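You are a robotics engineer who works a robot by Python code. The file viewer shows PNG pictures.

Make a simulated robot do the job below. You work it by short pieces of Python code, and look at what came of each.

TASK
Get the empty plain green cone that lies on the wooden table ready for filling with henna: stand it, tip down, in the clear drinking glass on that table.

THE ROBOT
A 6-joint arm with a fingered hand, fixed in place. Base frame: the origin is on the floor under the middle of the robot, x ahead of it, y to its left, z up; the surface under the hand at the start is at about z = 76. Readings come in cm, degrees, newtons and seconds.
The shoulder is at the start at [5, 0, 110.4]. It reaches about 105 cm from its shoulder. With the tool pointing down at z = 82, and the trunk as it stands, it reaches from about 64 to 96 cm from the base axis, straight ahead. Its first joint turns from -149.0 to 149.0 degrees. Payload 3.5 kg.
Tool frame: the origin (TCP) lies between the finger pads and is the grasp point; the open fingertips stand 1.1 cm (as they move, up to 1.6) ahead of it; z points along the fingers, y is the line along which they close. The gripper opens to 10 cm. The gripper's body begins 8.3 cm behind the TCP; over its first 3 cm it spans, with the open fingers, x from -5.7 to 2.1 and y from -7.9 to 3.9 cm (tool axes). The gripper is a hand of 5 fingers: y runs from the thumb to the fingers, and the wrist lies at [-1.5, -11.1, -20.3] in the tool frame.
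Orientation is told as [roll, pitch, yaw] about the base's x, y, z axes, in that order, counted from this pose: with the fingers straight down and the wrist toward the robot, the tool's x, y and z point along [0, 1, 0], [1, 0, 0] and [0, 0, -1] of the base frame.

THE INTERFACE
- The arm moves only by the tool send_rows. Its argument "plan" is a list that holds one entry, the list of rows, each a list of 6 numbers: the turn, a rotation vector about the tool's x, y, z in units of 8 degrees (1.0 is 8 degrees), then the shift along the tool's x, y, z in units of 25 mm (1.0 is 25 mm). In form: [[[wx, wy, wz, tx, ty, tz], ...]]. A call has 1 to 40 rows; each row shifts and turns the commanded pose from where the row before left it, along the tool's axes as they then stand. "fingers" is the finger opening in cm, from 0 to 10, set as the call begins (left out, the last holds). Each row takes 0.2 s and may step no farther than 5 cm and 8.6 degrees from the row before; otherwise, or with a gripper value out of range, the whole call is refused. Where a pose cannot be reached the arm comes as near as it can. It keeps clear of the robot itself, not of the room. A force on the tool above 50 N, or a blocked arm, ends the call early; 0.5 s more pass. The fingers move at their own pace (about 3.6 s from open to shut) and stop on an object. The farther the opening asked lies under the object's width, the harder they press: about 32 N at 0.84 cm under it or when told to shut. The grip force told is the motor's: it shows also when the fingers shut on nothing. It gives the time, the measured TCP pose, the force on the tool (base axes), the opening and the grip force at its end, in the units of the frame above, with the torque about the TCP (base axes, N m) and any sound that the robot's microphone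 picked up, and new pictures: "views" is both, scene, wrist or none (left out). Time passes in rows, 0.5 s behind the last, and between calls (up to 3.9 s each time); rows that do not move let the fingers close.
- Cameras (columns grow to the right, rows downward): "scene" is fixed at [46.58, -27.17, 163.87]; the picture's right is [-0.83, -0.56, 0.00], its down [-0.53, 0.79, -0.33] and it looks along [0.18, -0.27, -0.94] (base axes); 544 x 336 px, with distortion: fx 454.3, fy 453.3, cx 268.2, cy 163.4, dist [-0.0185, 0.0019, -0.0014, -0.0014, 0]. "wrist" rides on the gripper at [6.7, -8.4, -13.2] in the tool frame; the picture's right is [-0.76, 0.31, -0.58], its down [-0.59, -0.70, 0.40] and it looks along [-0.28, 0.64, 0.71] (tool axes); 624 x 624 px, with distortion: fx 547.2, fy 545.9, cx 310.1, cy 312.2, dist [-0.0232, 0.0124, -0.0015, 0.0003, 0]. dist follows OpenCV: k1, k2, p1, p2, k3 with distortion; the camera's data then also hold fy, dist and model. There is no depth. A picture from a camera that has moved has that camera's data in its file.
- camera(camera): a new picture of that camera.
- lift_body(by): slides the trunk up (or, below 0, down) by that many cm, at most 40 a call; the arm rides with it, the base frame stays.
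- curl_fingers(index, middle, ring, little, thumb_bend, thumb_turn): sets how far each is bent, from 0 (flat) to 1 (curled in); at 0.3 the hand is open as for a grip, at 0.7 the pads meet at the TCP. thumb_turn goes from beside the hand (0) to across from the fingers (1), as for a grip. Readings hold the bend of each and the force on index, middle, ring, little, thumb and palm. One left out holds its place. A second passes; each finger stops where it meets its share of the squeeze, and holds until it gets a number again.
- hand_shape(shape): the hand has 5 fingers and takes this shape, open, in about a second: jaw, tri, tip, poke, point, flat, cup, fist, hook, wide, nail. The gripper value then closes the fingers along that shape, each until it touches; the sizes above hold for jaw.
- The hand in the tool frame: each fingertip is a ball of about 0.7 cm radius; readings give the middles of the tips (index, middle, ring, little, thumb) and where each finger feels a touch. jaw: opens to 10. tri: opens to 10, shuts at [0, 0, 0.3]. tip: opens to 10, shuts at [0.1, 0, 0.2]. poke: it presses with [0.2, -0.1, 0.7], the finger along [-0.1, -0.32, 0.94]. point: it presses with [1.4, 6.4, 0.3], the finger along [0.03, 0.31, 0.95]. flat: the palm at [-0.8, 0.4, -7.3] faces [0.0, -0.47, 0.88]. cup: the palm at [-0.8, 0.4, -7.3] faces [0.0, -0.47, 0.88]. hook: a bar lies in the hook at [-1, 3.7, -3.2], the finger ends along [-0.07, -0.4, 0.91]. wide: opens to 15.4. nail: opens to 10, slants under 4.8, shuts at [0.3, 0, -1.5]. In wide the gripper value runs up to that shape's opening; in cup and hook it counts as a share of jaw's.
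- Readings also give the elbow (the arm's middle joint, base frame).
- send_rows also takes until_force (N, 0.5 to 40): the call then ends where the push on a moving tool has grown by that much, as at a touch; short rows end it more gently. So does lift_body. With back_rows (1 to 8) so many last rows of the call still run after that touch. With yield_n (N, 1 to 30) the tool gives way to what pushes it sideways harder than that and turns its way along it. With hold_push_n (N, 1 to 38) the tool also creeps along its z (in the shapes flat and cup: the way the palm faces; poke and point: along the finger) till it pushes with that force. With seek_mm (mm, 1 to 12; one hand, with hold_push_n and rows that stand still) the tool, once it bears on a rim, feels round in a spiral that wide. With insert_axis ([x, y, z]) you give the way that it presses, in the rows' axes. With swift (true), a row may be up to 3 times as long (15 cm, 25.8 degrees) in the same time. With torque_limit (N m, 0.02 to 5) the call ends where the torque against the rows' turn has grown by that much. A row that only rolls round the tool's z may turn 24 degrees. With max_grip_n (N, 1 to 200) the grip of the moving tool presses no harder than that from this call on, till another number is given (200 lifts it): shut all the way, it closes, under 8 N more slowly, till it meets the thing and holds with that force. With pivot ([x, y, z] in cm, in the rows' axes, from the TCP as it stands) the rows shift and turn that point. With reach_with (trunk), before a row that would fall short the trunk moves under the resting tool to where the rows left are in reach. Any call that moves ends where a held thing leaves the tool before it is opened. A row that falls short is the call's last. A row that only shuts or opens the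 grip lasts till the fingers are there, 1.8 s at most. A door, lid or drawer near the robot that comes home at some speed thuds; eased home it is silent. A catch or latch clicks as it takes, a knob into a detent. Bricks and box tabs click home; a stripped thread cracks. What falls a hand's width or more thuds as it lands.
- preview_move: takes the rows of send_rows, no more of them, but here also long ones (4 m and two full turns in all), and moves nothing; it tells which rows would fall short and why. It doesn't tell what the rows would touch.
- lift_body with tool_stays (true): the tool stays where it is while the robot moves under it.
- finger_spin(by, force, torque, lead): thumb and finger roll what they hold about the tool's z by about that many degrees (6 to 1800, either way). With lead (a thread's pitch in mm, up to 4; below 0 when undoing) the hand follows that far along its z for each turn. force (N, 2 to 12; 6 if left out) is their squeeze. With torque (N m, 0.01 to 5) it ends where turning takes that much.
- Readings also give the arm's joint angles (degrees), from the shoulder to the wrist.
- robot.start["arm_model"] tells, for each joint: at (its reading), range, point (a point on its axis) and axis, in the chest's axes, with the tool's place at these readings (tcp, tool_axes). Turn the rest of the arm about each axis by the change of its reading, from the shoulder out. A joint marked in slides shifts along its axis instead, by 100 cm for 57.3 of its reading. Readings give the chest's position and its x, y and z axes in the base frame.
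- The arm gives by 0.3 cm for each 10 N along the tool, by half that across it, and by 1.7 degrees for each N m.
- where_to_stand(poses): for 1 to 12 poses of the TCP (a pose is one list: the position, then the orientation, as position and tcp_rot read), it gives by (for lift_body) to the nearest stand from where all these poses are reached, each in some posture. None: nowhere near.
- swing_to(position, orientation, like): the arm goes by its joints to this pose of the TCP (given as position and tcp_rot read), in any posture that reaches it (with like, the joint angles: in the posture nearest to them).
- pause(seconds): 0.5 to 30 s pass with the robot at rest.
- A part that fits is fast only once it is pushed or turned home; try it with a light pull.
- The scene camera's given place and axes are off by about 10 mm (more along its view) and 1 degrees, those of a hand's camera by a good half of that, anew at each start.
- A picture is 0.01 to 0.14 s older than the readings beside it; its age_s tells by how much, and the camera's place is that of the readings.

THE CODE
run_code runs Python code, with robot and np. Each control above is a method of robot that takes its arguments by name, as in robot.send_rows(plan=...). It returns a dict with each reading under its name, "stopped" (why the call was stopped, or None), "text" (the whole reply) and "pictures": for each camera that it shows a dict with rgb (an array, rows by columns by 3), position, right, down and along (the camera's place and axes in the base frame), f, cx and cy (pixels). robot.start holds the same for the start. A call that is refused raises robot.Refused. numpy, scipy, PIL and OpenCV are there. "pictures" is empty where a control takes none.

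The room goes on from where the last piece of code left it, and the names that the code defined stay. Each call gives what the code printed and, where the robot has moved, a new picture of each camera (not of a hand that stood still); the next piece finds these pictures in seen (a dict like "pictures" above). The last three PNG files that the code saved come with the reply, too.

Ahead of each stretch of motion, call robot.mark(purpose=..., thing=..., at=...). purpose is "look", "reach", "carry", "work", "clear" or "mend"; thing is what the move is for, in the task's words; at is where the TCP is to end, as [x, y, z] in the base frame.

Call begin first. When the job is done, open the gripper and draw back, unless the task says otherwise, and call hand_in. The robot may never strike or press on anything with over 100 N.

Request:
begin()

```text
The code runs in /workdir/runs/start0.
t: 0.0
position: [33.54, -52.2, 97.69]
tcp_rot: [0.0, 0.1, 0.0]
contact_force: [0.4, 0.5, -0.4]
moment: [0.0, -0.01, 0.03]
gripper_width: 9.99
grasp_force: 0.1
shape: jaw
bend: [0.3, 0.3, 0.3, 0.3, 0.3, 0.98]
finger forces: [0.0, 0.1, 0.0, 0.1, 0.0, 0.1]
fingertips: [[0.61, 5.54, -0.01], [-1.07, 5.79, 0.33], [-2.79, 5.64, 0.03], [-4.36, 5.33, -2.09], [-0.07, -5.82, 0.31]]
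joint angles: [72.1, 97.7, 0.0, 5.1, 35.1, -85.6, -71.0]
elbow: [19.18, -44.69, 116.5]
trunk travel left (down, up): [-59.9, 11.1]
chest position: [-0.01, -0.18, 110.3]
chest axes: [[1.0, 0.0, 0.0001], [0.0, 1.0, 0.0006], [-0.0001, -0.0006, 1.0]]
at 0 s; pictures: scene, wrist
```

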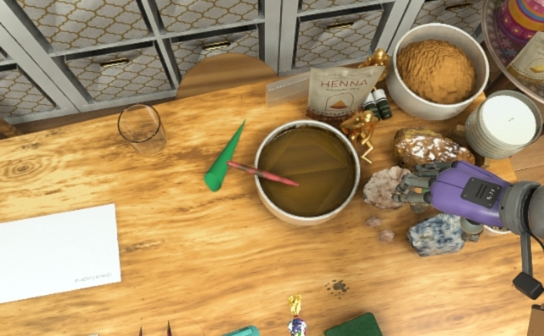

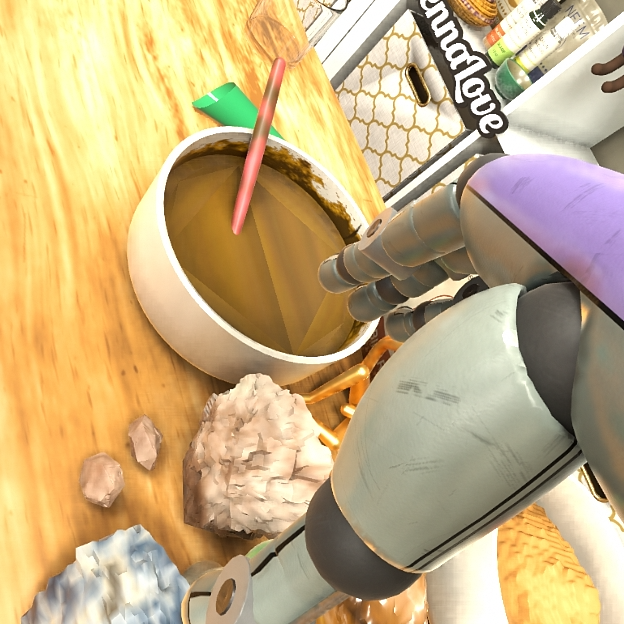

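```python
import cv2, json
from PIL import Image
s=robot.start
for k,v in s.items():
    if k not in('pictures','text'): print(k,v)
for n,p in s['pictures'].items():
    print(n,{k:v for k,v in p.items() if k!='rgb'})
sc=s['pictures']['scene']['rgb']
Image.fromarray(sc).resize((1632,1008),Image.LANCZOS).save('sc.png')
Image.fromarray(sc[90:215,100:320]).resize((1540,875),Image.BICUBIC).save('sc2.png')
Image.fromarray(s['pictures']['wrist']['rgb'][0:200,160:360]).resize((1000,1000),Image.BICUBIC).save('w.png')
```

```text
stopped None
t 0.0
position [33.54, -52.2, 97.69]
tcp_rot [0.0, 0.1, 0.0]
contact_force [0.4, 0.5, -0.4]
moment [0.0, -0.01, 0.03]
gripper_width 9.99
grasp_force 0.1
shape jaw
bend [0.3, 0.3, 0.3, 0.3, 0.3, 0.98]
finger forces [0.0, 0.1, 0.0, 0.1, 0.0, 0.1]
fingertips [[0.61, 5.54, -0.01], [-1.07, 5.79, 0.33], [-2.79, 5.64, 0.03], [-4.36, 5.33, -2.09], [-0.07, -5.82, 0.31]]
joint angles [72.1, 97.7, 0.0, 5.1, 35.1, -85.6, -71.0]
elbow [19.18, -44.69, 116.5]
trunk travel left (down, up) [-59.9, 11.1]
chest position [-0.01, -0.18, 110.3]
chest axes [[1.0, 0.0, 0.0001], [0.0, 1.0, 0.0006], [-0.0001, -0.0006, 1.0]]
arm_model {'at': [72.08, 97.7, 0.0, 5.07, 35.05, -85.61, -71.02], 'range': [[-147.0, 147.0], [38.0, 138.0], [0.0, 0.0], [0.0, 19.0], [-164.0, 164.0], [-115.0, 115.0], [-172.0, 172.0]], 'point': [[5.01, 0.06, -12.97], [5.01, 0.07, 0.03], [15.99, -33.87, 4.88], [19.3, -44.1, 6.34], [19.3, -44.1, 6.34], [22.35, -53.53, 7.68], [26.26, -53.53, 2.49]], 'axis': [[-0.0001, -0.0006, -1.0], [-0.9515, -0.3077, 0.0003], [0.0, 0.0, 0.0], [0.3049, -0.9428, 0.1346], [0.3049, -0.9428, 0.1346], [-0.7553, -0.3255, -0.5689], [0.6018, -0.0005, -0.7987]], 'slides': [False, False, False, True, False, False, False], 'tcp': [33.47, -52.04, -12.61], 'tool_axes': [[0.0, 1.0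, -0.0006], [1.0, 0.0, 0.0], [0.0, -0.0006, -1.0]]}
scene {'position': array([ 46.58, -27.17, 163.87]), 'right': array([-0.8314, -0.5557,  0.    ]), 'down': array([-0.5251,  0.7855, -0.3276]), 'along': array([ 0.182 , -0.2723, -0.9448]), 'f': 454.3, 'cx': 268.2, 'cy': 163.4, 'fy': 453.3, 'dist': array([-0.0185,  0.0019, -0.0014, -0.0014,  0.    ]), 'model': 'radial', 'age_s': 0.11}
wrist {'position': array([ 25.07, -45.48, 110.85]), 'right': array([ 0.3055, -0.758 ,  0.5763]), 'down': array([-0.7033, -0.5876, -0.4001]), 'along': array([ 0.6419, -0.2831, -0.7126]), 'f': 547.2, 'cx': 310.1, 'cy': 312.2, 'fy': 545.9, 'dist': array([-0.0232,  0.0124, -0.0015,  0.0003,  0.    ]), 'model': 'radial', 'age_s': 0.112}
at 0 s; pictures: sc.png, sc2.png, w.png
```

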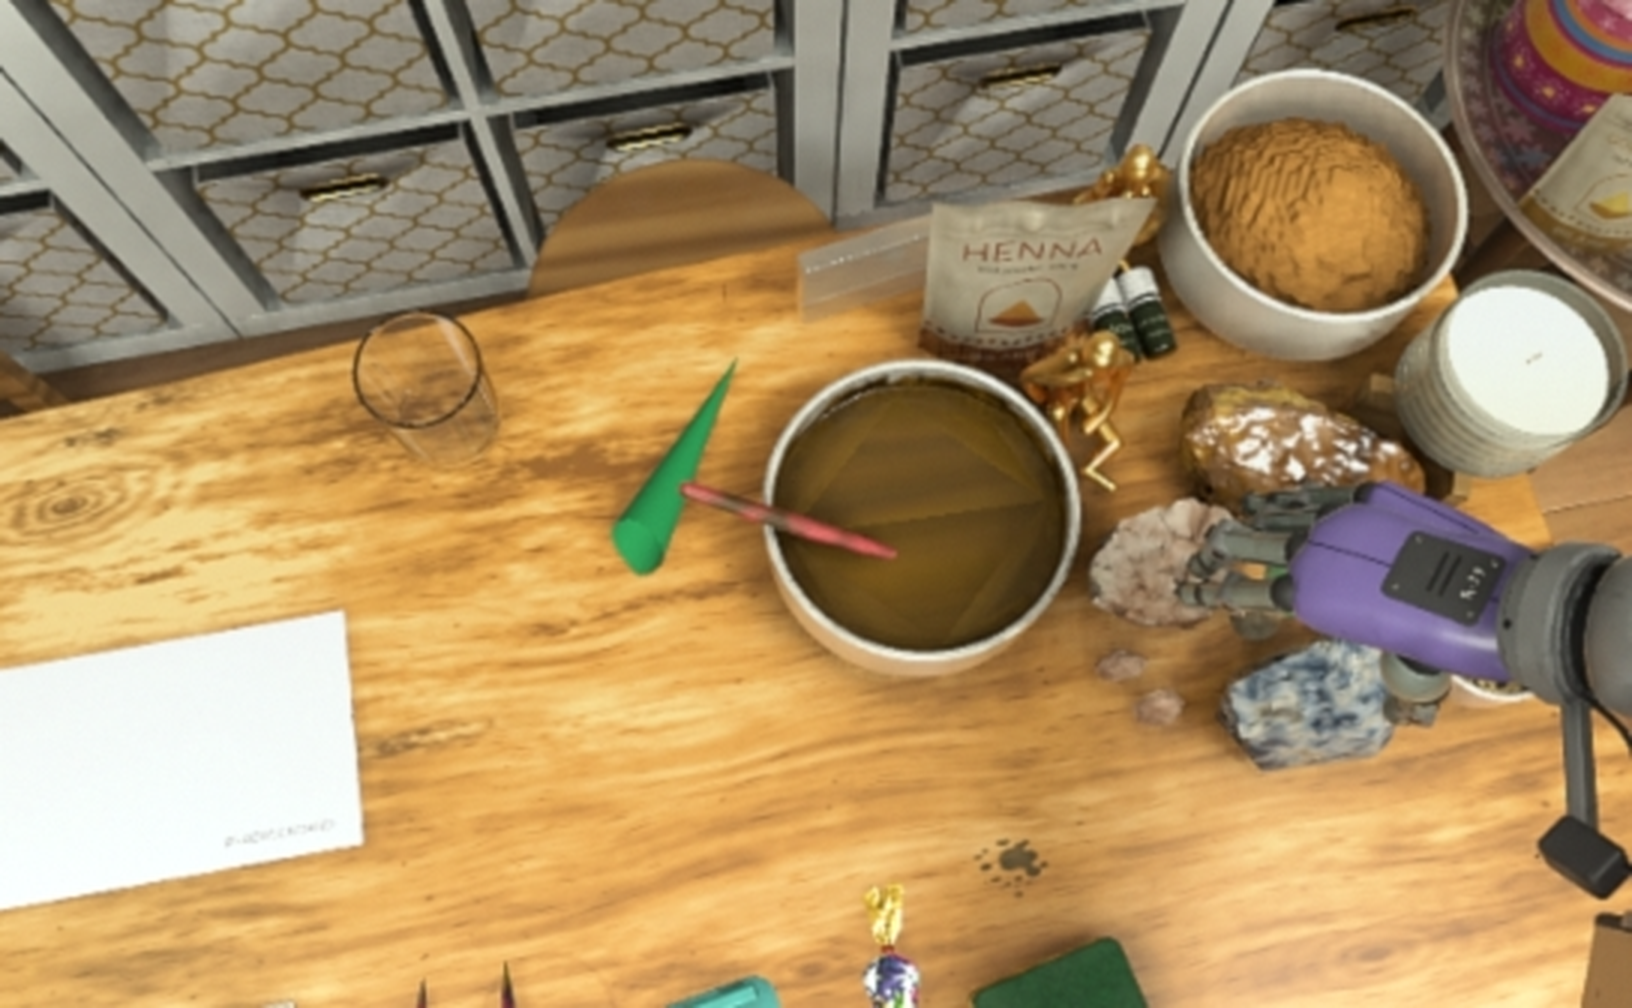

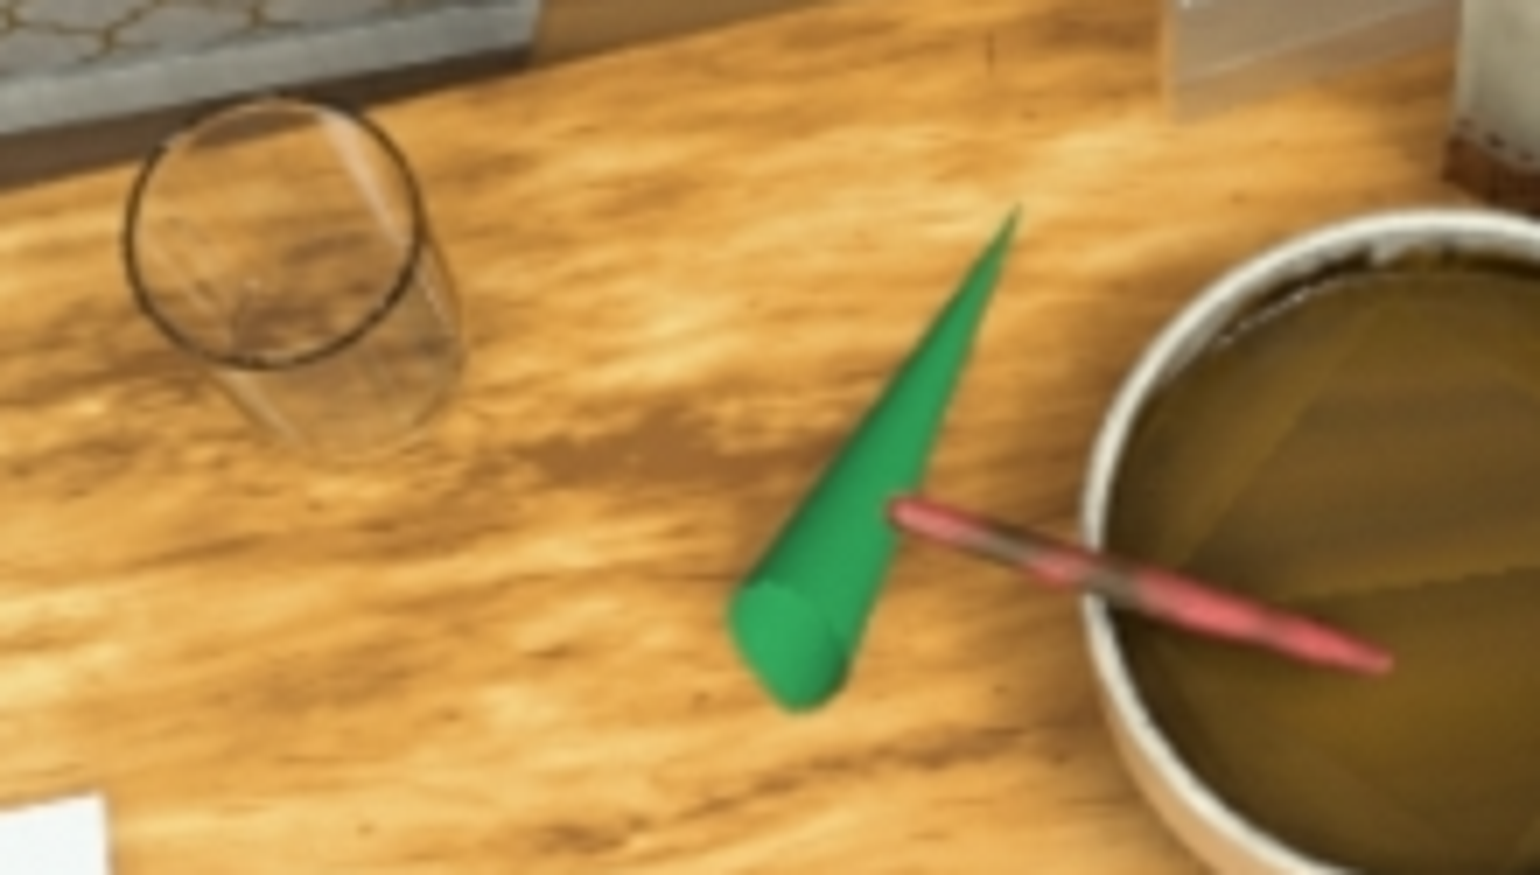

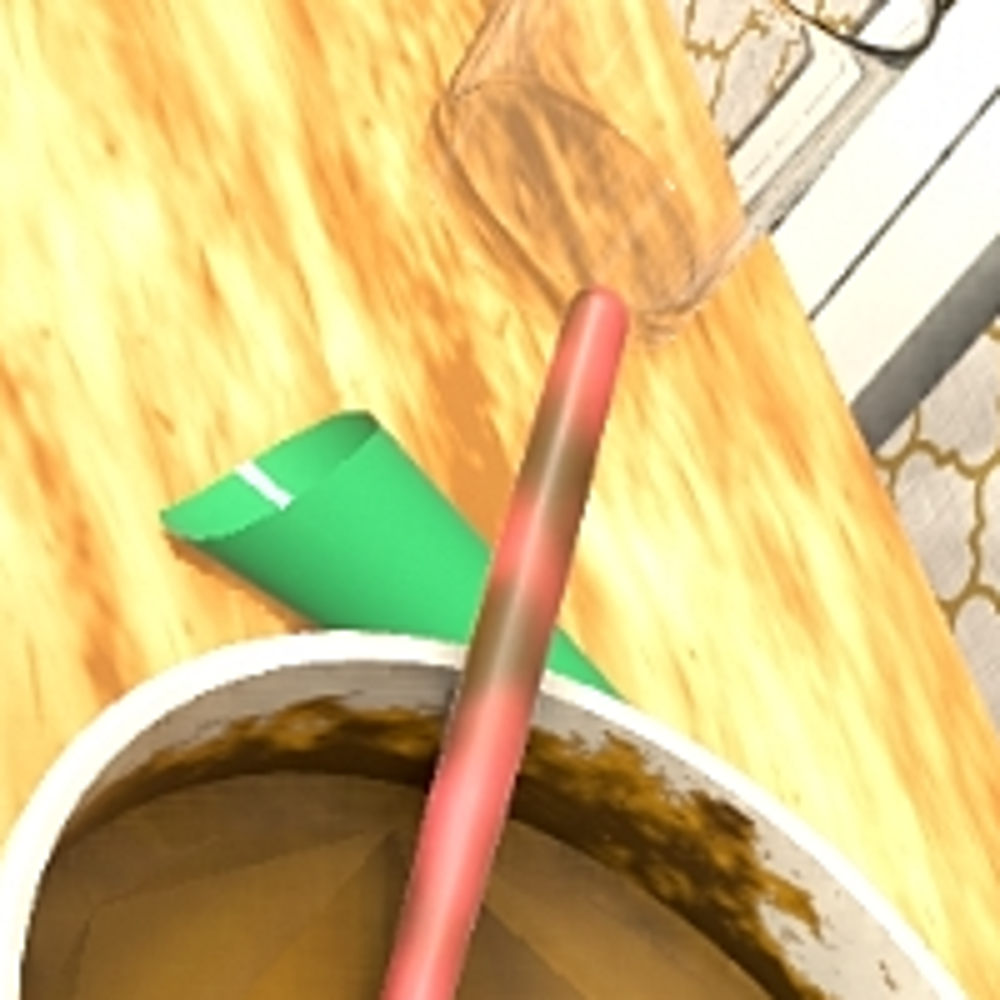

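```python
from scipy.spatial.transform import Rotation as Rot
np.set_printoptions(precision=2,suppress=True)
def K(p): return np.array([[p['f'],0,p['cx']],[0,p['fy'],p['cy']],[0,0,1.]])
def Rc(p): return np.array([p['right'],p['down'],p['along']]).T
def ray(p,uv):
    x=cv2.undistortPoints(np.array([[uv]],float),K(p),np.array(p['dist']))[0,0]
    d=Rc(p)@np.array([x[0],x[1],1]); return np.array(p['position']),d/np.linalg.norm(d)
def onz(p,uv,z):
    o,d=ray(p,uv); return o+d*(z-o[2])/d[2]
def proj(p,X):
    X=np.atleast_2d(X).astype(float)
    Y=(X-np.array(p['position']))@Rc(p)
    return cv2.projectPoints(Y,np.zeros(3),np.zeros(3),K(p),np.array(p['dist']))[0][:,0]
def tri(*obs):
    A=np.zeros((3,3));b=np.zeros(3);rs=[]
    for p,uv in obs:
        o,d=ray(p,uv);M=np.eye(3)-np.outer(d,d);A+=M;b+=M@o;rs.append((o,M))
    X=np.linalg.solve(A,b);return X,[round(float(np.linalg.norm(M@(X-o))),2) for o,M in rs]
S0=s['pictures']['scene'];W0=s['pictures']['wrist']
s2=lambda x,y:(100+(x+.5)/7-.5,90+(y+.5)/7-.5)
w2=lambda x,y:(160+(x+.5)/5-.5,(y+.5)/5-.5)
s1=lambda x,y:((x+.5)/3-.5,(y+.5)/3-.5)
print('spat end',tri((S0,s2(895,510)),(W0,w2(600,295))))
print('spat in',tri((S0,s2(1390,663)),(W0,(236,233))))
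print('cone mouth peak',tri((S0,s2(800,712)),(W0,w2(162,517))))
print('small stone',tri((S0,s1(1160,707)),(W0,(101,479))))
print('small stone2',tri((S0,s1(1120,665)),(W0,(145,442))))
print('glass base',tri((S0,s2(350,350)),(W0,w2(570,205))))
for z in (75,76,77):
    print(z,'tip',onz(S0,s2(1020,203),z),'mouth',onz(S0,s2(787,640),z+2),'glass base',onz(S0,s2(350,350),z))
for z in (84,86,88,90): print(z,onz(S0,s2(273,232),z),np.linalg.norm(onz(S0,s2(127,240),z)-onz(S0,s2(420,225),z)))
for z in (82,84,86,88): print('bowl',z,onz(S0,s1(922,511),z),np.linalg.norm(onz(S0,s1(765,511),z)-onz(S0,s1(1080,511),z)))
```

```text
spat end (array([ 67.55, -44.78,  86.25]), [0.81, 0.81])
spat in (array([ 55.47, -50.32,  79.52]), [0.79, 0.79])
cone mouth peak (array([ 69.04, -40.75,  75.71]), [0.84, 0.84])
small stone (array([ 35.79, -52.2 ,  75.23]), [0.95, 0.95])
small stone2 (array([ 39.4 , -53.46,  74.61]), [0.84, 0.84])
glass base (array([ 86.65, -42.34,  76.21]), [0.75, 0.75])
75 tip [ 73.45 -58.53  75.  ] mouth [ 70.57 -42.87  77.  ] glass base [ 87.46 -43.31  75.  ]
76 tip [ 73.14 -58.17  76.  ] mouth [ 70.29 -42.69  78.  ] glass base [ 87.   -43.12  76.  ]
77 tip [ 72.84 -57.82  77.  ] mouth [ 70.02 -42.51  79.  ] glass base [ 86.54 -42.94  77.  ]
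84 [ 87.27 -43.24  84.  ] 8.024948487630201
86 [ 86.25 -42.84  86.  ] 7.82399823127285
88 [ 85.23 -42.43  88.  ] 7.623047974915522
90 [ 84.21 -42.03  90.  ] 7.422097718558187
bowl 82 [ 55.49 -53.75  82.  ] 19.955308923020688
bowl 84 [ 55.27 -53.1   84.  ] 19.467821224889
bowl 86 [ 55.05 -52.46  86.  ] 18.98033352675731
bowl 88 [ 54.83 -51.81  88.  ] 18.492845828625622
at 0 s; pictures: none, as the robot has not moved
```

```python
def ortho(p,z,x0=15,x1=105,y0=-85,y1=-5,res=12):
    xs=np.arange(x1,x0,-1/res); ys=np.arange(y1,y0,-1/res)
    X,Y=np.meshgrid(xs,ys,indexing='ij')
    P=np.stack([X,Y,np.full_like(X,z)],-1).reshape(-1,3)
    C=(P-np.array(p['position']))@Rc(p)
    x=C[:,0]/C[:,2];y=C[:,1]/C[:,2];r2=x*x+y*y;k1,k2,p1,p2,_=p['dist']
    f=1+k1*r2+k2*r2*r2
    u=(x*f+2*p1*x*y+p2*(r2+2*x*x))*p['f']+p['cx'];v=(y*f+p1*(r2+2*y*y)+2*p2*x*y)*p['fy']+p['cy']
    u[(C[:,2]<=0)|(r2>1.5)]=-10
    return cv2.remap(p['rgb'],u.reshape(X.shape).astype('f4'),v.reshape(X.shape).astype('f4'),cv2.INTER_CUBIC)
def grid(im,x0=15,x1=105,y0=-85,y1=-5,res=12,st=10):
    im=im.copy()
    for x in range(int(np.ceil(x0/st)*st),int(x1),st):
        r=int((x1-x)*res);cv2.line(im,(0,r),(im.shape[1],r),(0,0,255),1);cv2.putText(im,str(x),(2,r-2),0,.5,(0,255,255),1)
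    for y in range(int(np.ceil(y0/st)*st),int(y1),st):
        c=int((y1-y)*res);cv2.line(im,(c,0),(c,im.shape[0]),(0,0,255),1);cv2.putText(im,str(y),(c+2,14),0,.5,(0,255,255),1)
    return im
Image.fromarray(grid(ortho(S0,76))).save('o1.png');Image.fromarray(grid(ortho(W0,76))).save('o2.png')
Image.fromarray(sc[140:320,370:544]).resize((1218,1260),Image.BICUBIC).save('hand.png')
```

```text
at 0 s; pictures: o1.png, o2.png, hand.png
```

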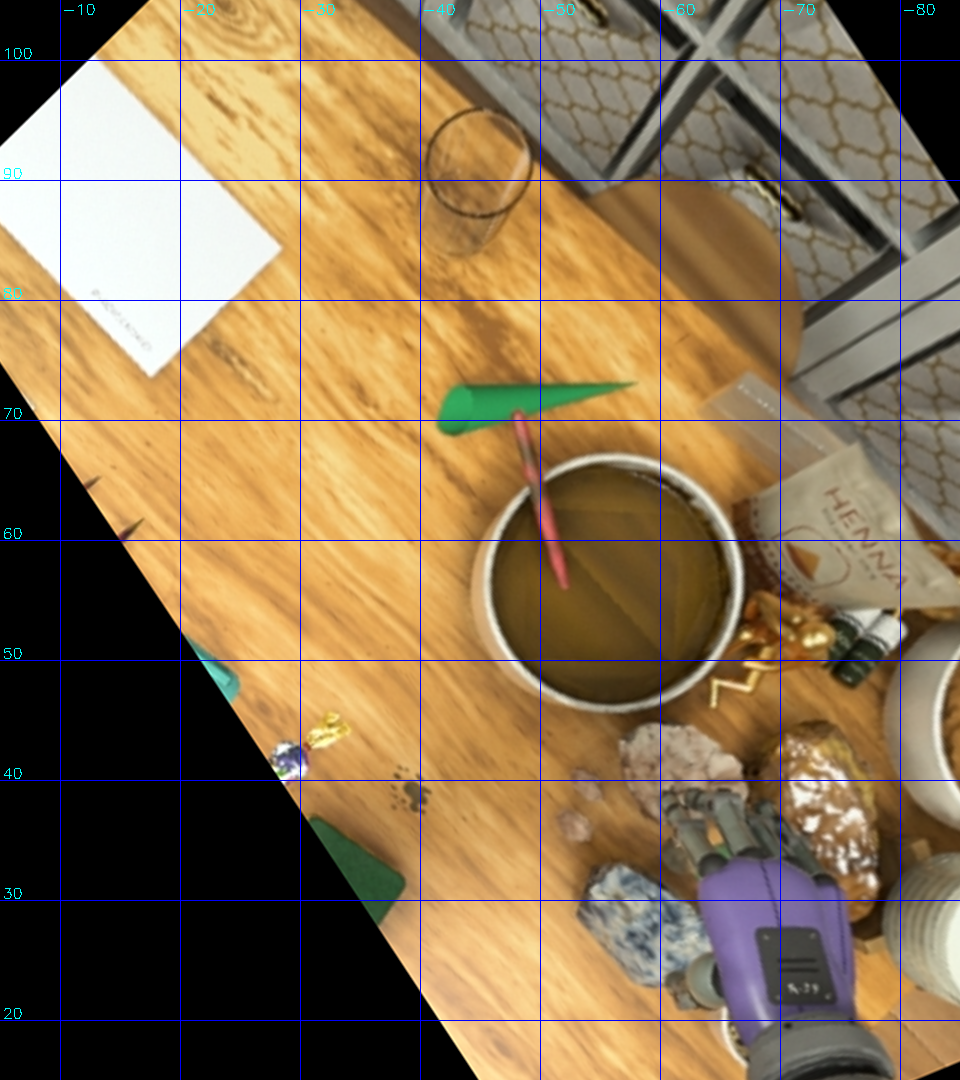

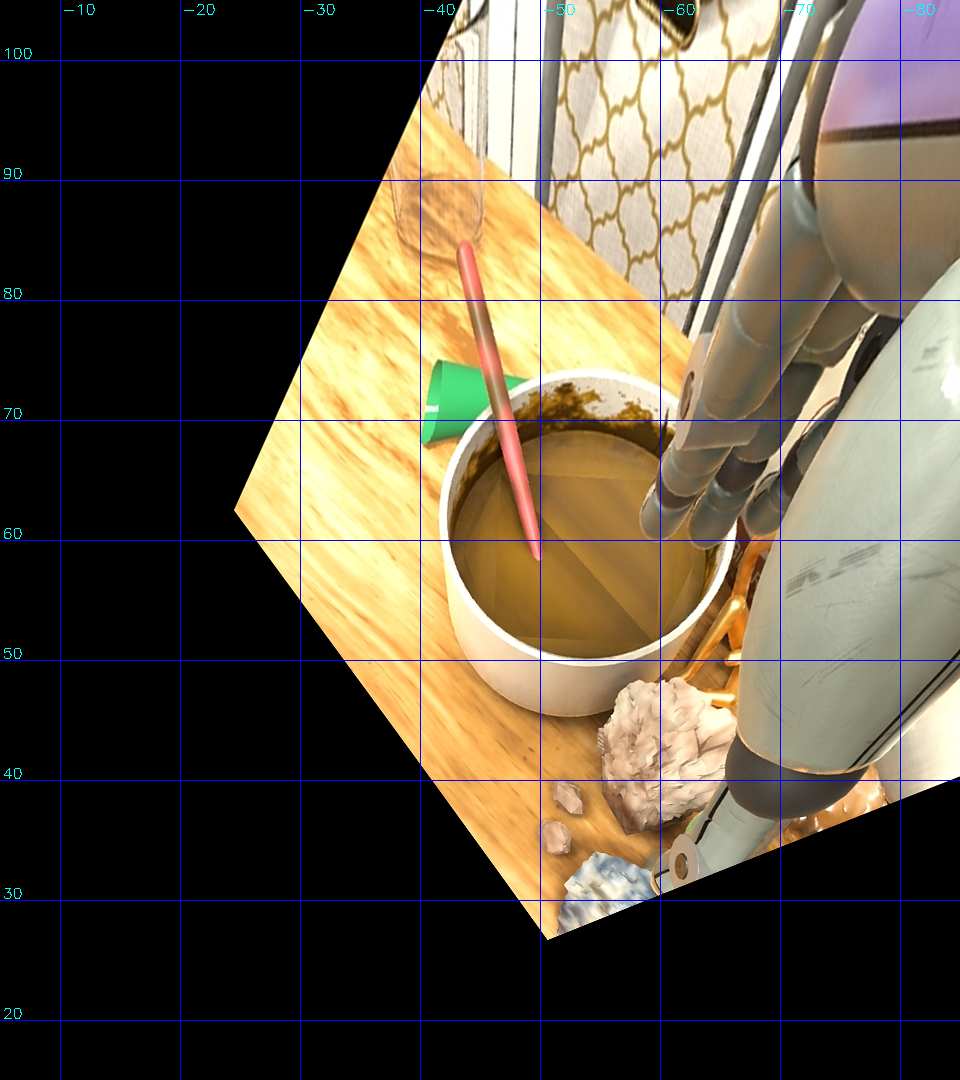

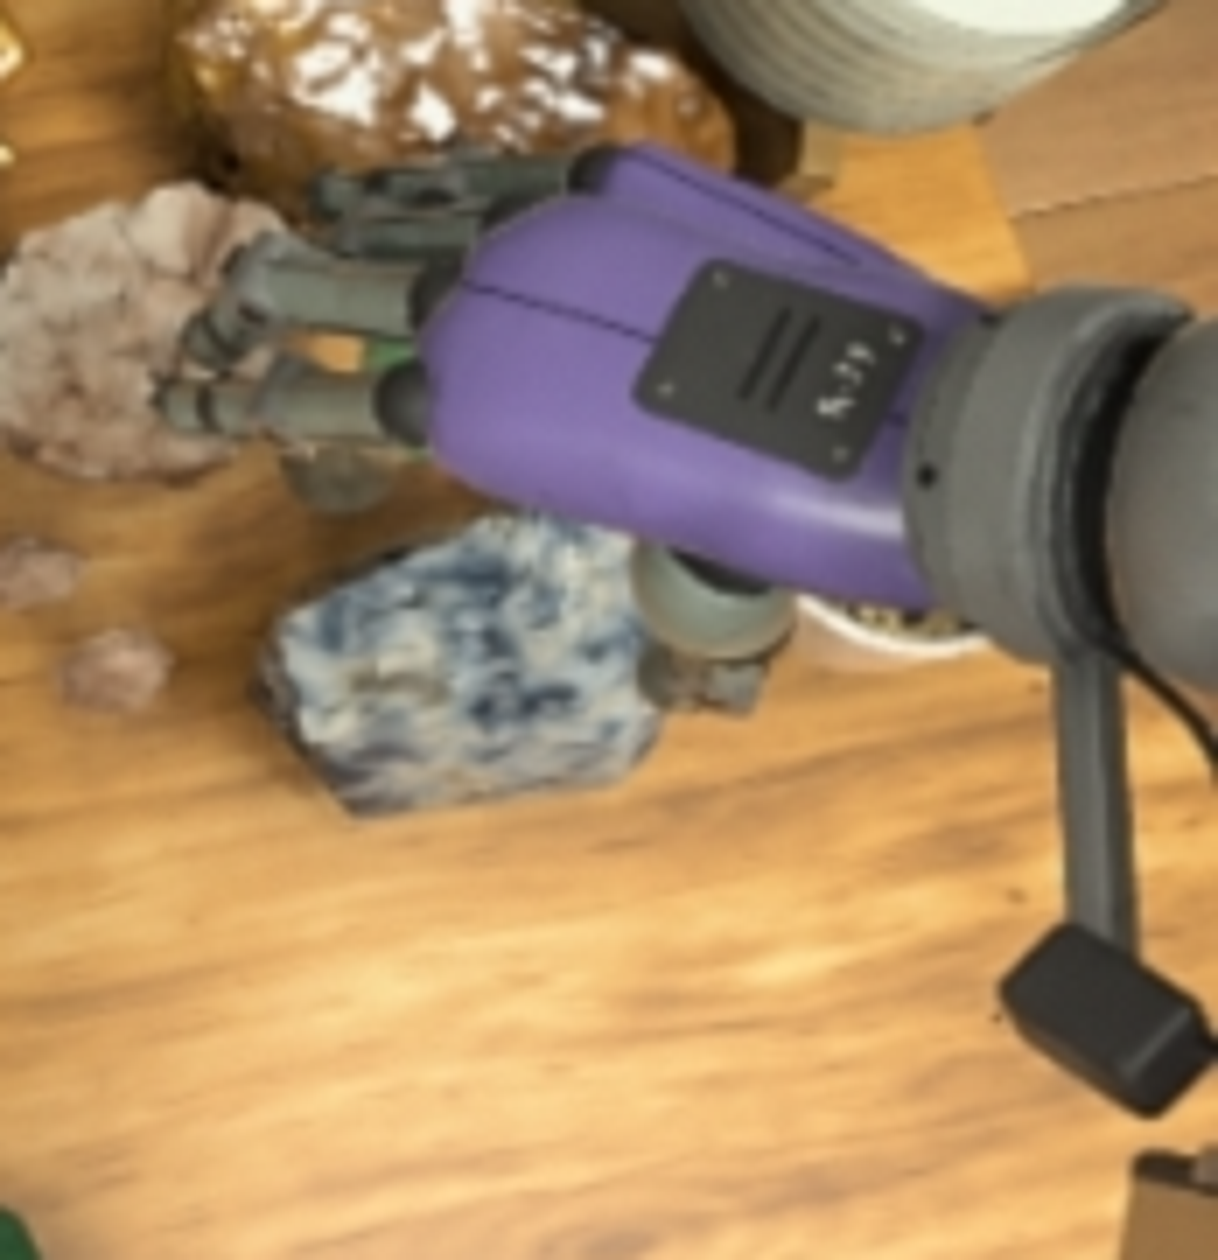

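```python
from scipy.spatial.transform import Slerp
R0=np.array([[0,1,0],[1,0,0],[0,0,-1.]]).T
def Rof(rpy): return Rot.from_euler('xyz',rpy,degrees=True).as_matrix()@R0
def rpyof(R): return Rot.from_matrix(R@R0.T).as_euler('xyz',degrees=True)
up=np.array([0,0,1.])
def Rgrasp(c,a):
    c=np.array([c[0],c[1],0.]);c/=np.linalg.norm(c);y=np.cross(up,c);a=np.radians(a)
    z=np.sin(a)*c-np.cos(a)*up;return np.array([np.cross(y,z),y,z]).T
def rows_of(poses,p,R):
    rows=[]
    for q,Q in poses:
        rows.append(list(np.degrees(Rot.from_matrix(R.T@Q).as_rotvec())/8)+list(R.T@(q-p)/2.5));p,R=q,Q
    return [[float(x) for x in r] for r in rows]
def bez(P,t):
    P=[np.array(p,float) for p in P]
    while len(P)>1:P=[(1-t)*a+t*b for a,b in zip(P,P[1:])]
    return P[0]
def slerp(A,B,t): return A@Rot.from_rotvec(Rot.from_matrix(A.T@B).as_rotvec()*t).as_matrix()
p0=np.array(s['position']);Rs=Rof(s['tcp_rot'])
camR=Rs.T@Rc(W0);camT=Rs.T@(W0['position']-p0);print(camR,camT)
def wcam(p,R):
    d=dict(W0);M=R@camR;d.update(position=p+R@camT,right=M[:,0],down=M[:,1],along=M[:,2]);return d
Rg=Rgrasp([.18,-.984],45);print(Rg,rpyof(Rg))
G=np.array([70.5,-45,77.5]);pre=G-12*Rg[:,2]
ctrl=[p0,[48,-44,99],pre-Rg[:,2]*9+np.array([-3,0,0]),pre]
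N=18
path=[(bez(ctrl,t),slerp(Rs,Rg,t)) for t in np.arange(1,N+1)/N]
pts=np.array([[73,-57.5,76],[70,-42,78],[86.7,-42.4,76],[86.7,-42.4,85.5],[67.5,-44.8,86.3]])
for i,(p,R) in enumerate(path): print(i,p,proj(wcam(p,R),pts).round().astype(int).tolist())
print(robot.preview_move(plan=[rows_of(path+[(G,Rg)],p0,Rs)])['text'])
```

```text
[[-0.76 -0.59 -0.28]
 [ 0.3  -0.7   0.64]
 [-0.58  0.4   0.71]] [  6.72  -8.49 -13.15]
[[-0.13  0.98  0.13]
 [ 0.7   0.18 -0.7 ]
 [-0.71 -0.   -0.71]] [-45.     0.    10.37]
0 [ 35.97 -50.79  97.84] [[340, 216], [224, 112], [279, 59], [332, -6], [291, 86]]
1 [ 38.43 -49.3   97.84] [[336, 239], [222, 131], [278, 74], [335, 12], [293, 111]]
2 [ 40.9  -47.77  97.72] [[332, 262], [220, 151], [278, 89], [340, 31], [295, 137]]
3 [ 43.37 -46.21  97.47] [[327, 286], [218, 172], [277, 105], [344, 51], [298, 166]]
4 [ 45.82 -44.66  97.12] [[322, 311], [215, 195], [277, 122], [348, 71], [300, 196]]
5 [ 48.23 -43.13  96.65] [[317, 336], [213, 218], [277, 139], [353, 93], [303, 228]]
6 [ 50.6  -41.67  96.09] [[311, 362], [209, 243], [276, 156], [357, 115], [305, 261]]
7 [ 52.9  -40.28  95.44] [[305, 387], [206, 268], [275, 173], [361, 137], [306, 295]]
8 [ 55.12 -39.    94.72] [[297, 413], [202, 294], [274, 190], [364, 159], [308, 331]]
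9 [ 57.25 -37.86  93.92] [[289, 438], [197, 319], [272, 207], [368, 180], [309, 367]]
10 [ 59.27 -36.88  93.05] [[281, 462], [191, 345], [270, 223], [371, 201], [309, 403]]
11 [ 61.16 -36.08  92.14] [[271, 486], [185, 369], [268, 237], [374, 221], [309, 439]]
12 [ 62.91 -35.49  91.18] [[261, 507], [178, 393], [265, 249], [377, 239], [309, 474]]
13 [ 64.5  -35.15  90.18] [[250, 527], [172, 413], [263, 259], [380, 254], [309, 507]]
14 [ 65.91 -35.06  89.15] [[239, 543], [165, 431], [261, 266], [384, 266], [309, 537]]
15 [ 67.14 -35.27  88.11] [[228, 557], [158, 445], [260, 270], [389, 275], [311, 564]]
16 [ 68.17 -35.79  87.05] [[218, 567], [153, 453], [260, 268], [395, 279], [316, 586]]
17 [ 68.97 -36.65  85.99] [[208, 571], [151, 453], [262, 261], [404, 277], [324, 601]]
every row is in reach
fingertips at the last pose, as now bent (base frame): [[75.8, -43.5, 77.2], [76.2, -44.9, 78.1], [76.4, -45.8, 79.6], [75.9, -45.5, 82.1], [64.8, -46.2, 77.4]]
at 0 s; pictures: scene, wrist
```

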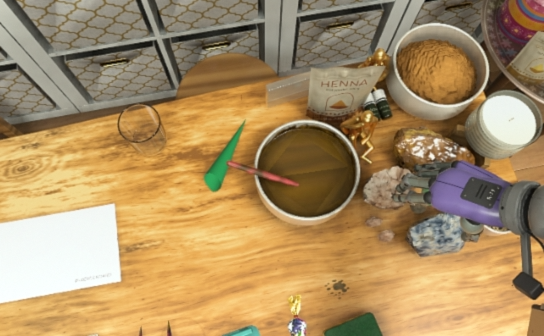

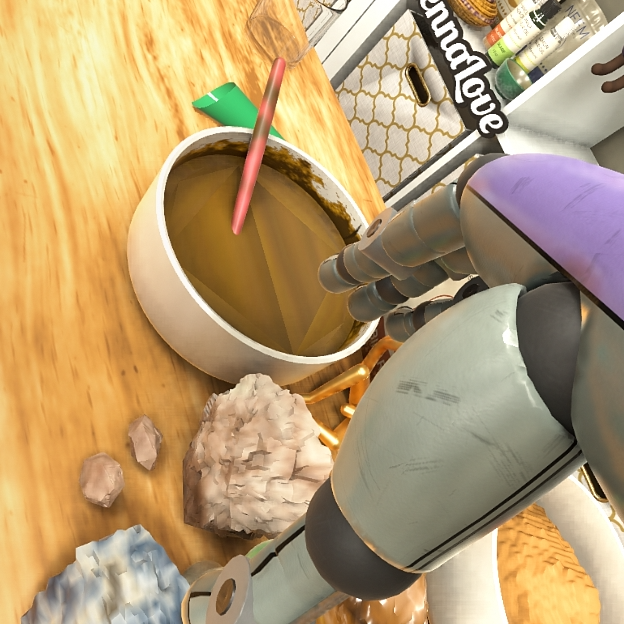

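```python
log=[dict(r=s,S=S0,W=W0)]
cur=[p0.copy(),Rs.copy()]
def go(poses,**kw):
    r=robot.send_rows(plan=[rows_of(poses,*cur)],views='both',**kw)
    cur[0],cur[1]=np.array(poses[-1][0]),np.array(poses[-1][1])
    if r['stopped']: cur[0],cur[1]=np.array(r['position']),Rof(r['tcp_rot'])
    log.append(dict(r=r,S=r['pictures']['scene'],W=r['pictures']['wrist']));print(r['text']);return r
robot.mark(purpose='reach',thing='empty plain green cone',at=[70.5,-45,77.5])
r=go(path[:9],fingers=7)
```

```text
t: 2.5
position: [55.23, -38.95, 94.82]
tcp_rot: [-22.7, -1.1, 5.0]
contact_force: [-0.2, -0.6, -0.2]
moment: [-0.02, 0.02, -0.01]
gripper_width: 7.1
grasp_force: 0.1
shape: jaw
bend: [0.42, 0.42, 0.42, 0.42, 0.41, 0.99]
finger forces: [0.0, 0.1, 0.0, 0.0, 0.0, 0.0]
fingertips: [[0.62, 4.22, 0.32], [-1.02, 4.16, 0.46], [-2.66, 4.34, 0.15], [-4.28, 4.29, -1.52], [-0.02, -4.25, 0.26]]
joint angles: [41.3, 93.9, 0.0, 1.7, 16.7, -53.3, -58.9]
elbow: [35.78, -26.84, 113.2]
joints allow a turn about the tool's z of: [20.0, -120.0]
trunk travel left (down, up): [-59.9, 11.1]
chest position: [0.04, -0.13, 110.3]
chest axes: [[1.0, 0.0, -0.0003], [0.0, 1.0, 0.0002], [0.0003, -0.0002, 1.0]]
at 2 s; pictures: scene, wrist
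```

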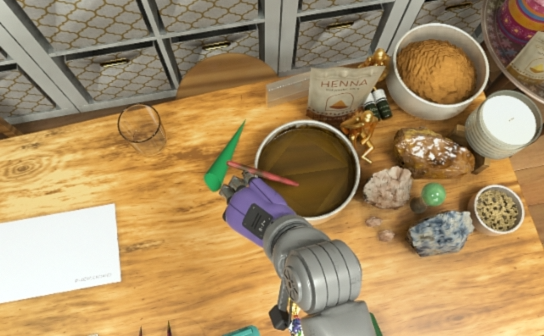

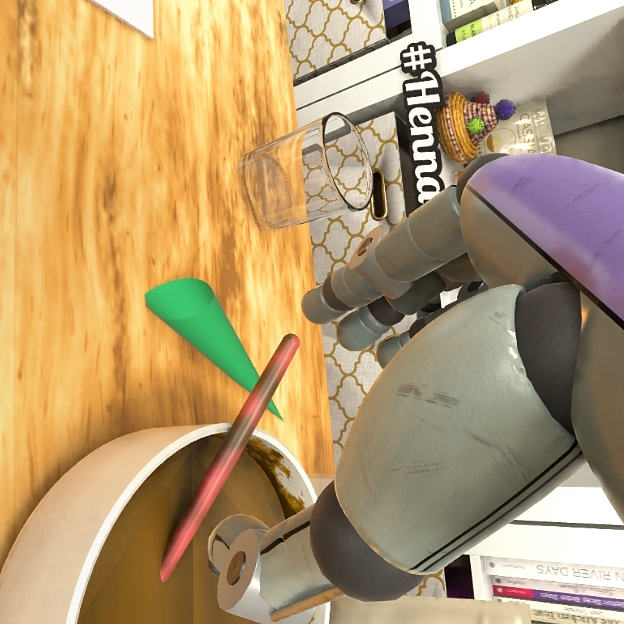

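```python
W1=log[1]['W'];S1=log[1]['S']
def crop(p,x0,y0,x1,y1,k,name,pts=None):
    im=np.array(Image.fromarray(p['rgb'][y0:y1,x0:x1]).resize(((x1-x0)*k,(y1-y0)*k),Image.BICUBIC))
    if pts is not None:
        for u,v in pts: cv2.circle(im,(int(round((u-x0+.5)*k-.5)),int(round((v-y0+.5)*k-.5))),2,(0,0,255),-1)
    Image.fromarray(im).save(name)
    return lambda x,y:(x0+(x+.5)/k-.5,y0+(y+.5)/k-.5)
a1=crop(W1,130,260,330,440,6,'a.png');b1=crop(W1,220,90,400,250,6,'b.png')
print('spat',tri((W0,w2(600,312)),(W1,(291,342))))
print('peak',tri((W0,w2(162,517)),(W1,(145,294))))
print('tip',tri((S0,s2(1020,203)),(W1,(283,421))))
print('paper',tri((S0,s1(344,611)),(W1,(153,38))))
print('rim',tri((S0,s2(273,232)),(W1,(348,162))))
```

```text
spat (array([ 65.77, -44.18,  86.63]), [0.12, 0.12])
peak (array([ 67.84, -40.04,  76.2 ]), [0.07, 0.07])
tip (array([ 73.79, -59.24,  73.38]), [0.2, 0.2])
paper (array([ 84.81, -27.88,  74.58]), [0.62, 0.62])
rim (array([ 87.48, -43.02,  83.74]), [0.29, 0.29])
at 2 s; pictures: a.png, b.png
```

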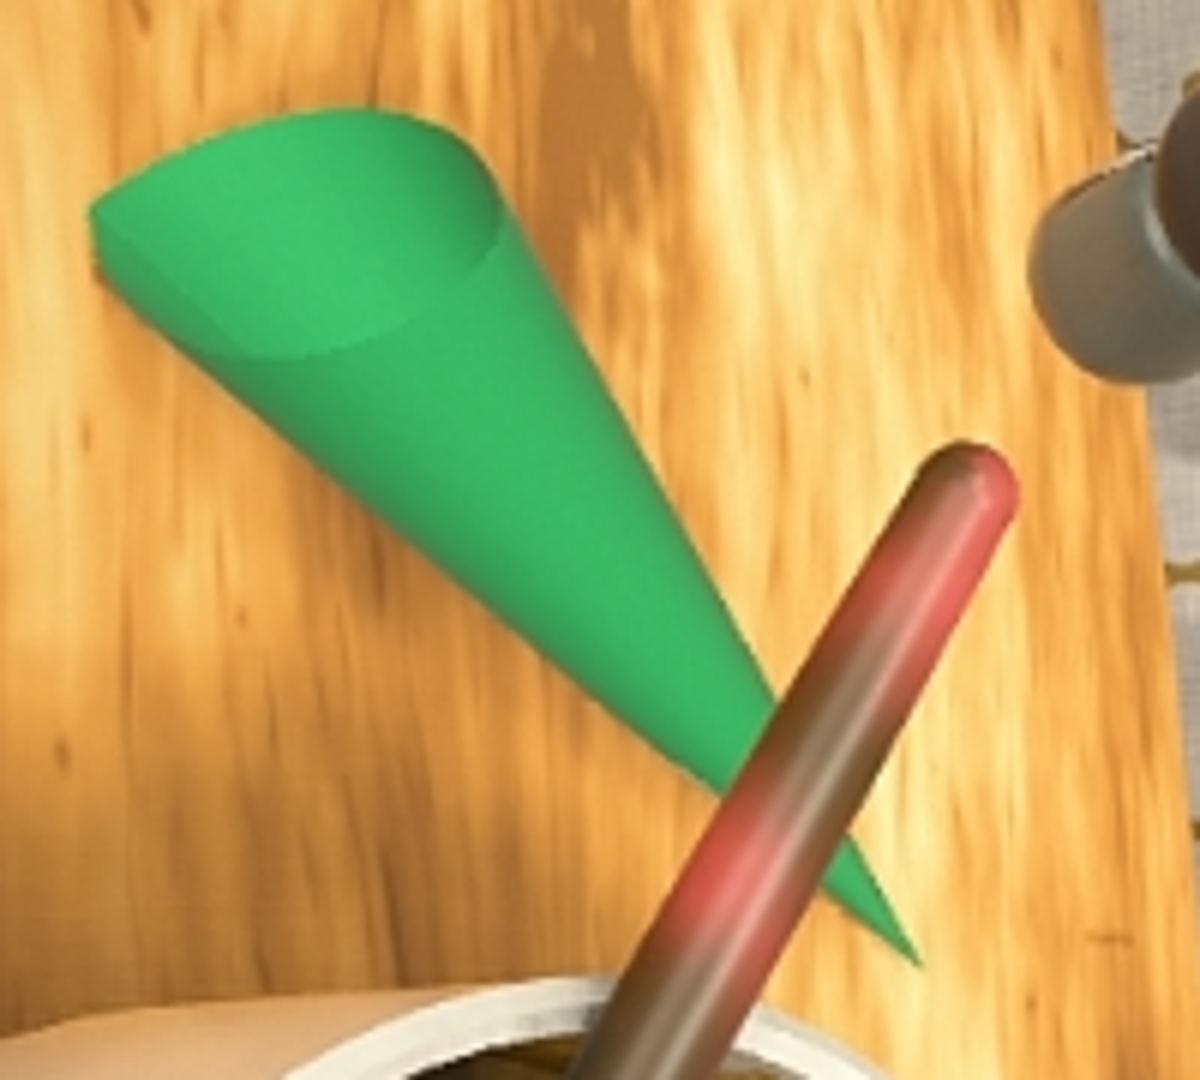

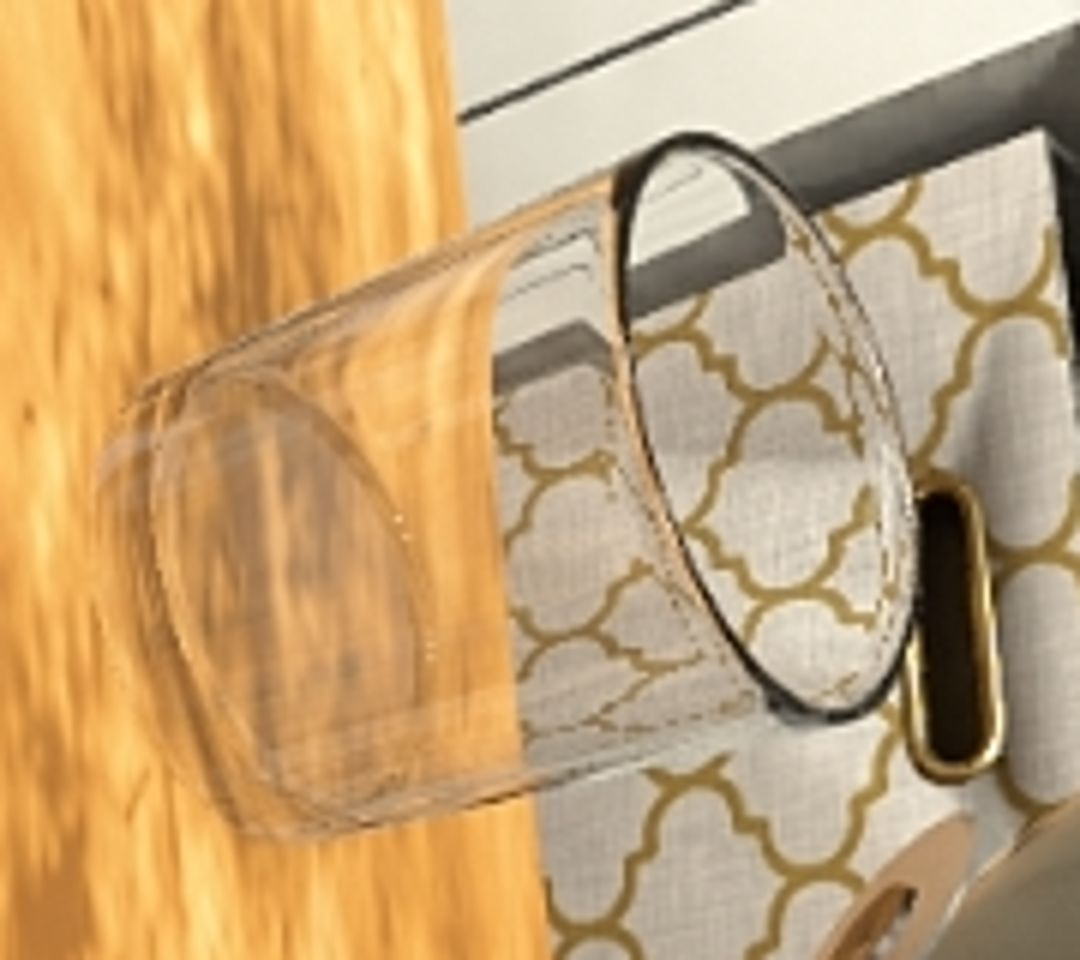

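```python
r=go(path[9:16],fingers=6)
```

```text
t: 4.6
position: [66.97, -35.3, 88.16]
tcp_rot: [-40.0, -0.6, 9.2]
contact_force: [-0.4, 0.1, 0.7]
moment: [-0.02, 0.02, -0.02]
gripper_width: 6.22
grasp_force: 0.1
shape: jaw
bend: [0.46, 0.46, 0.46, 0.46, 0.45, 1.0]
finger forces: [0.0, 0.1, 0.0, 0.0, 0.0, 0.0]
fingertips: [[0.64, 3.68, 0.39], [-1.12, 3.66, 0.43], [-2.75, 3.68, 0.06], [-4.15, 3.86, -1.38], [-0.02, -3.71, 0.31]]
joint angles: [27.4, 84.0, 0.0, 4.2, -5.5, -31.5, -46.9]
elbow: [45.35, -20.82, 105.77]
joints allow a turn about the tool's z of: [10.0, -150.0]
trunk travel left (down, up): [-59.9, 11.1]
chest position: [0.11, 0.04, 110.24]
chest axes: [[1.0, 0.0, -0.0006], [0.0, 1.0, 0.0], [0.0006, 0.0, 1.0]]
at 5 s; pictures: scene, wrist
```

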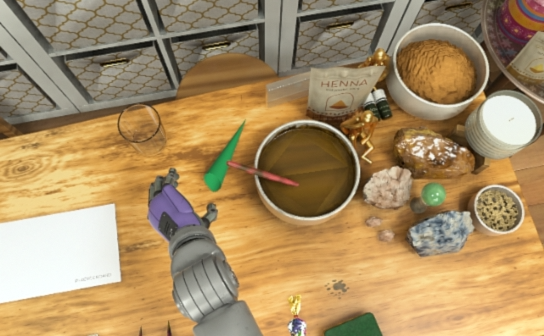

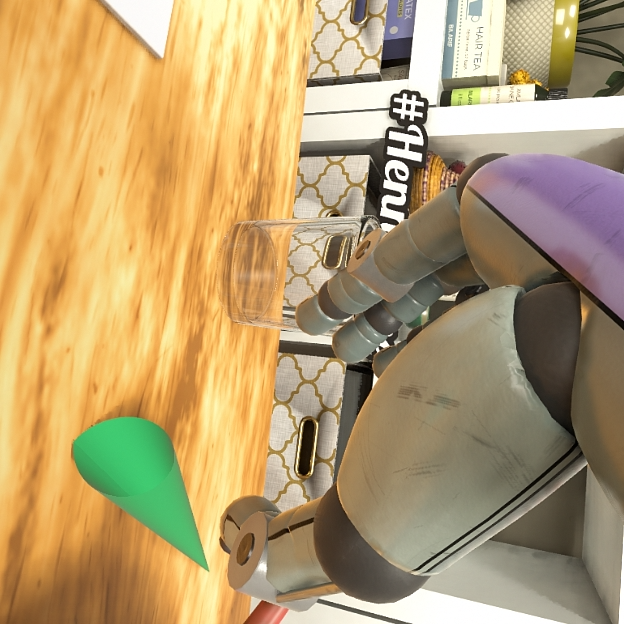

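```python
W2=log[2]['W'];S2=log[2]['S']
def tips(i):
    r=log[i]['r'];return np.array(r['position'])+np.array(r['fingertips'])@Rof(r['tcp_rot']).T
a2=crop(W2,50,390,290,624,5,'a.png',proj(W2,tips(2)))
b2=crop(W2,200,190,420,380,5,'b.png',proj(W2,tips(2)))
c2=crop(S2,130,150,240,250,10,'c.png',proj(S2,tips(2)))
for i in range(3):
    r=log[i]['r'];R=Rof(r['tcp_rot']);W=log[i]['W']
    print(R.T@(W['position']-r['position']),np.degrees(Rot.from_matrix(camR.T@R.T@Rc(W)).as_rotvec()))
print('tip',tri((W1,a1(922,968)),(W2,(209,572))))
print('paper',tri((W1,(153,38)),(W2,(163,58))))
```

```text
[  6.72  -8.49 -13.15] [ 0. -0. -0.]
[  6.58  -8.39 -13.12] [-0.2  -0.11 -0.18]
[  6.7   -8.32 -13.28] [-0.2  -0.02 -0.09]
tip (array([ 71.34, -56.89,  75.81]), [0.1, 0.1])
paper (array([ 83.62, -27.32,  75.35]), [0.05, 0.05])
at 5 s; pictures: a.png, b.png, c.png
```

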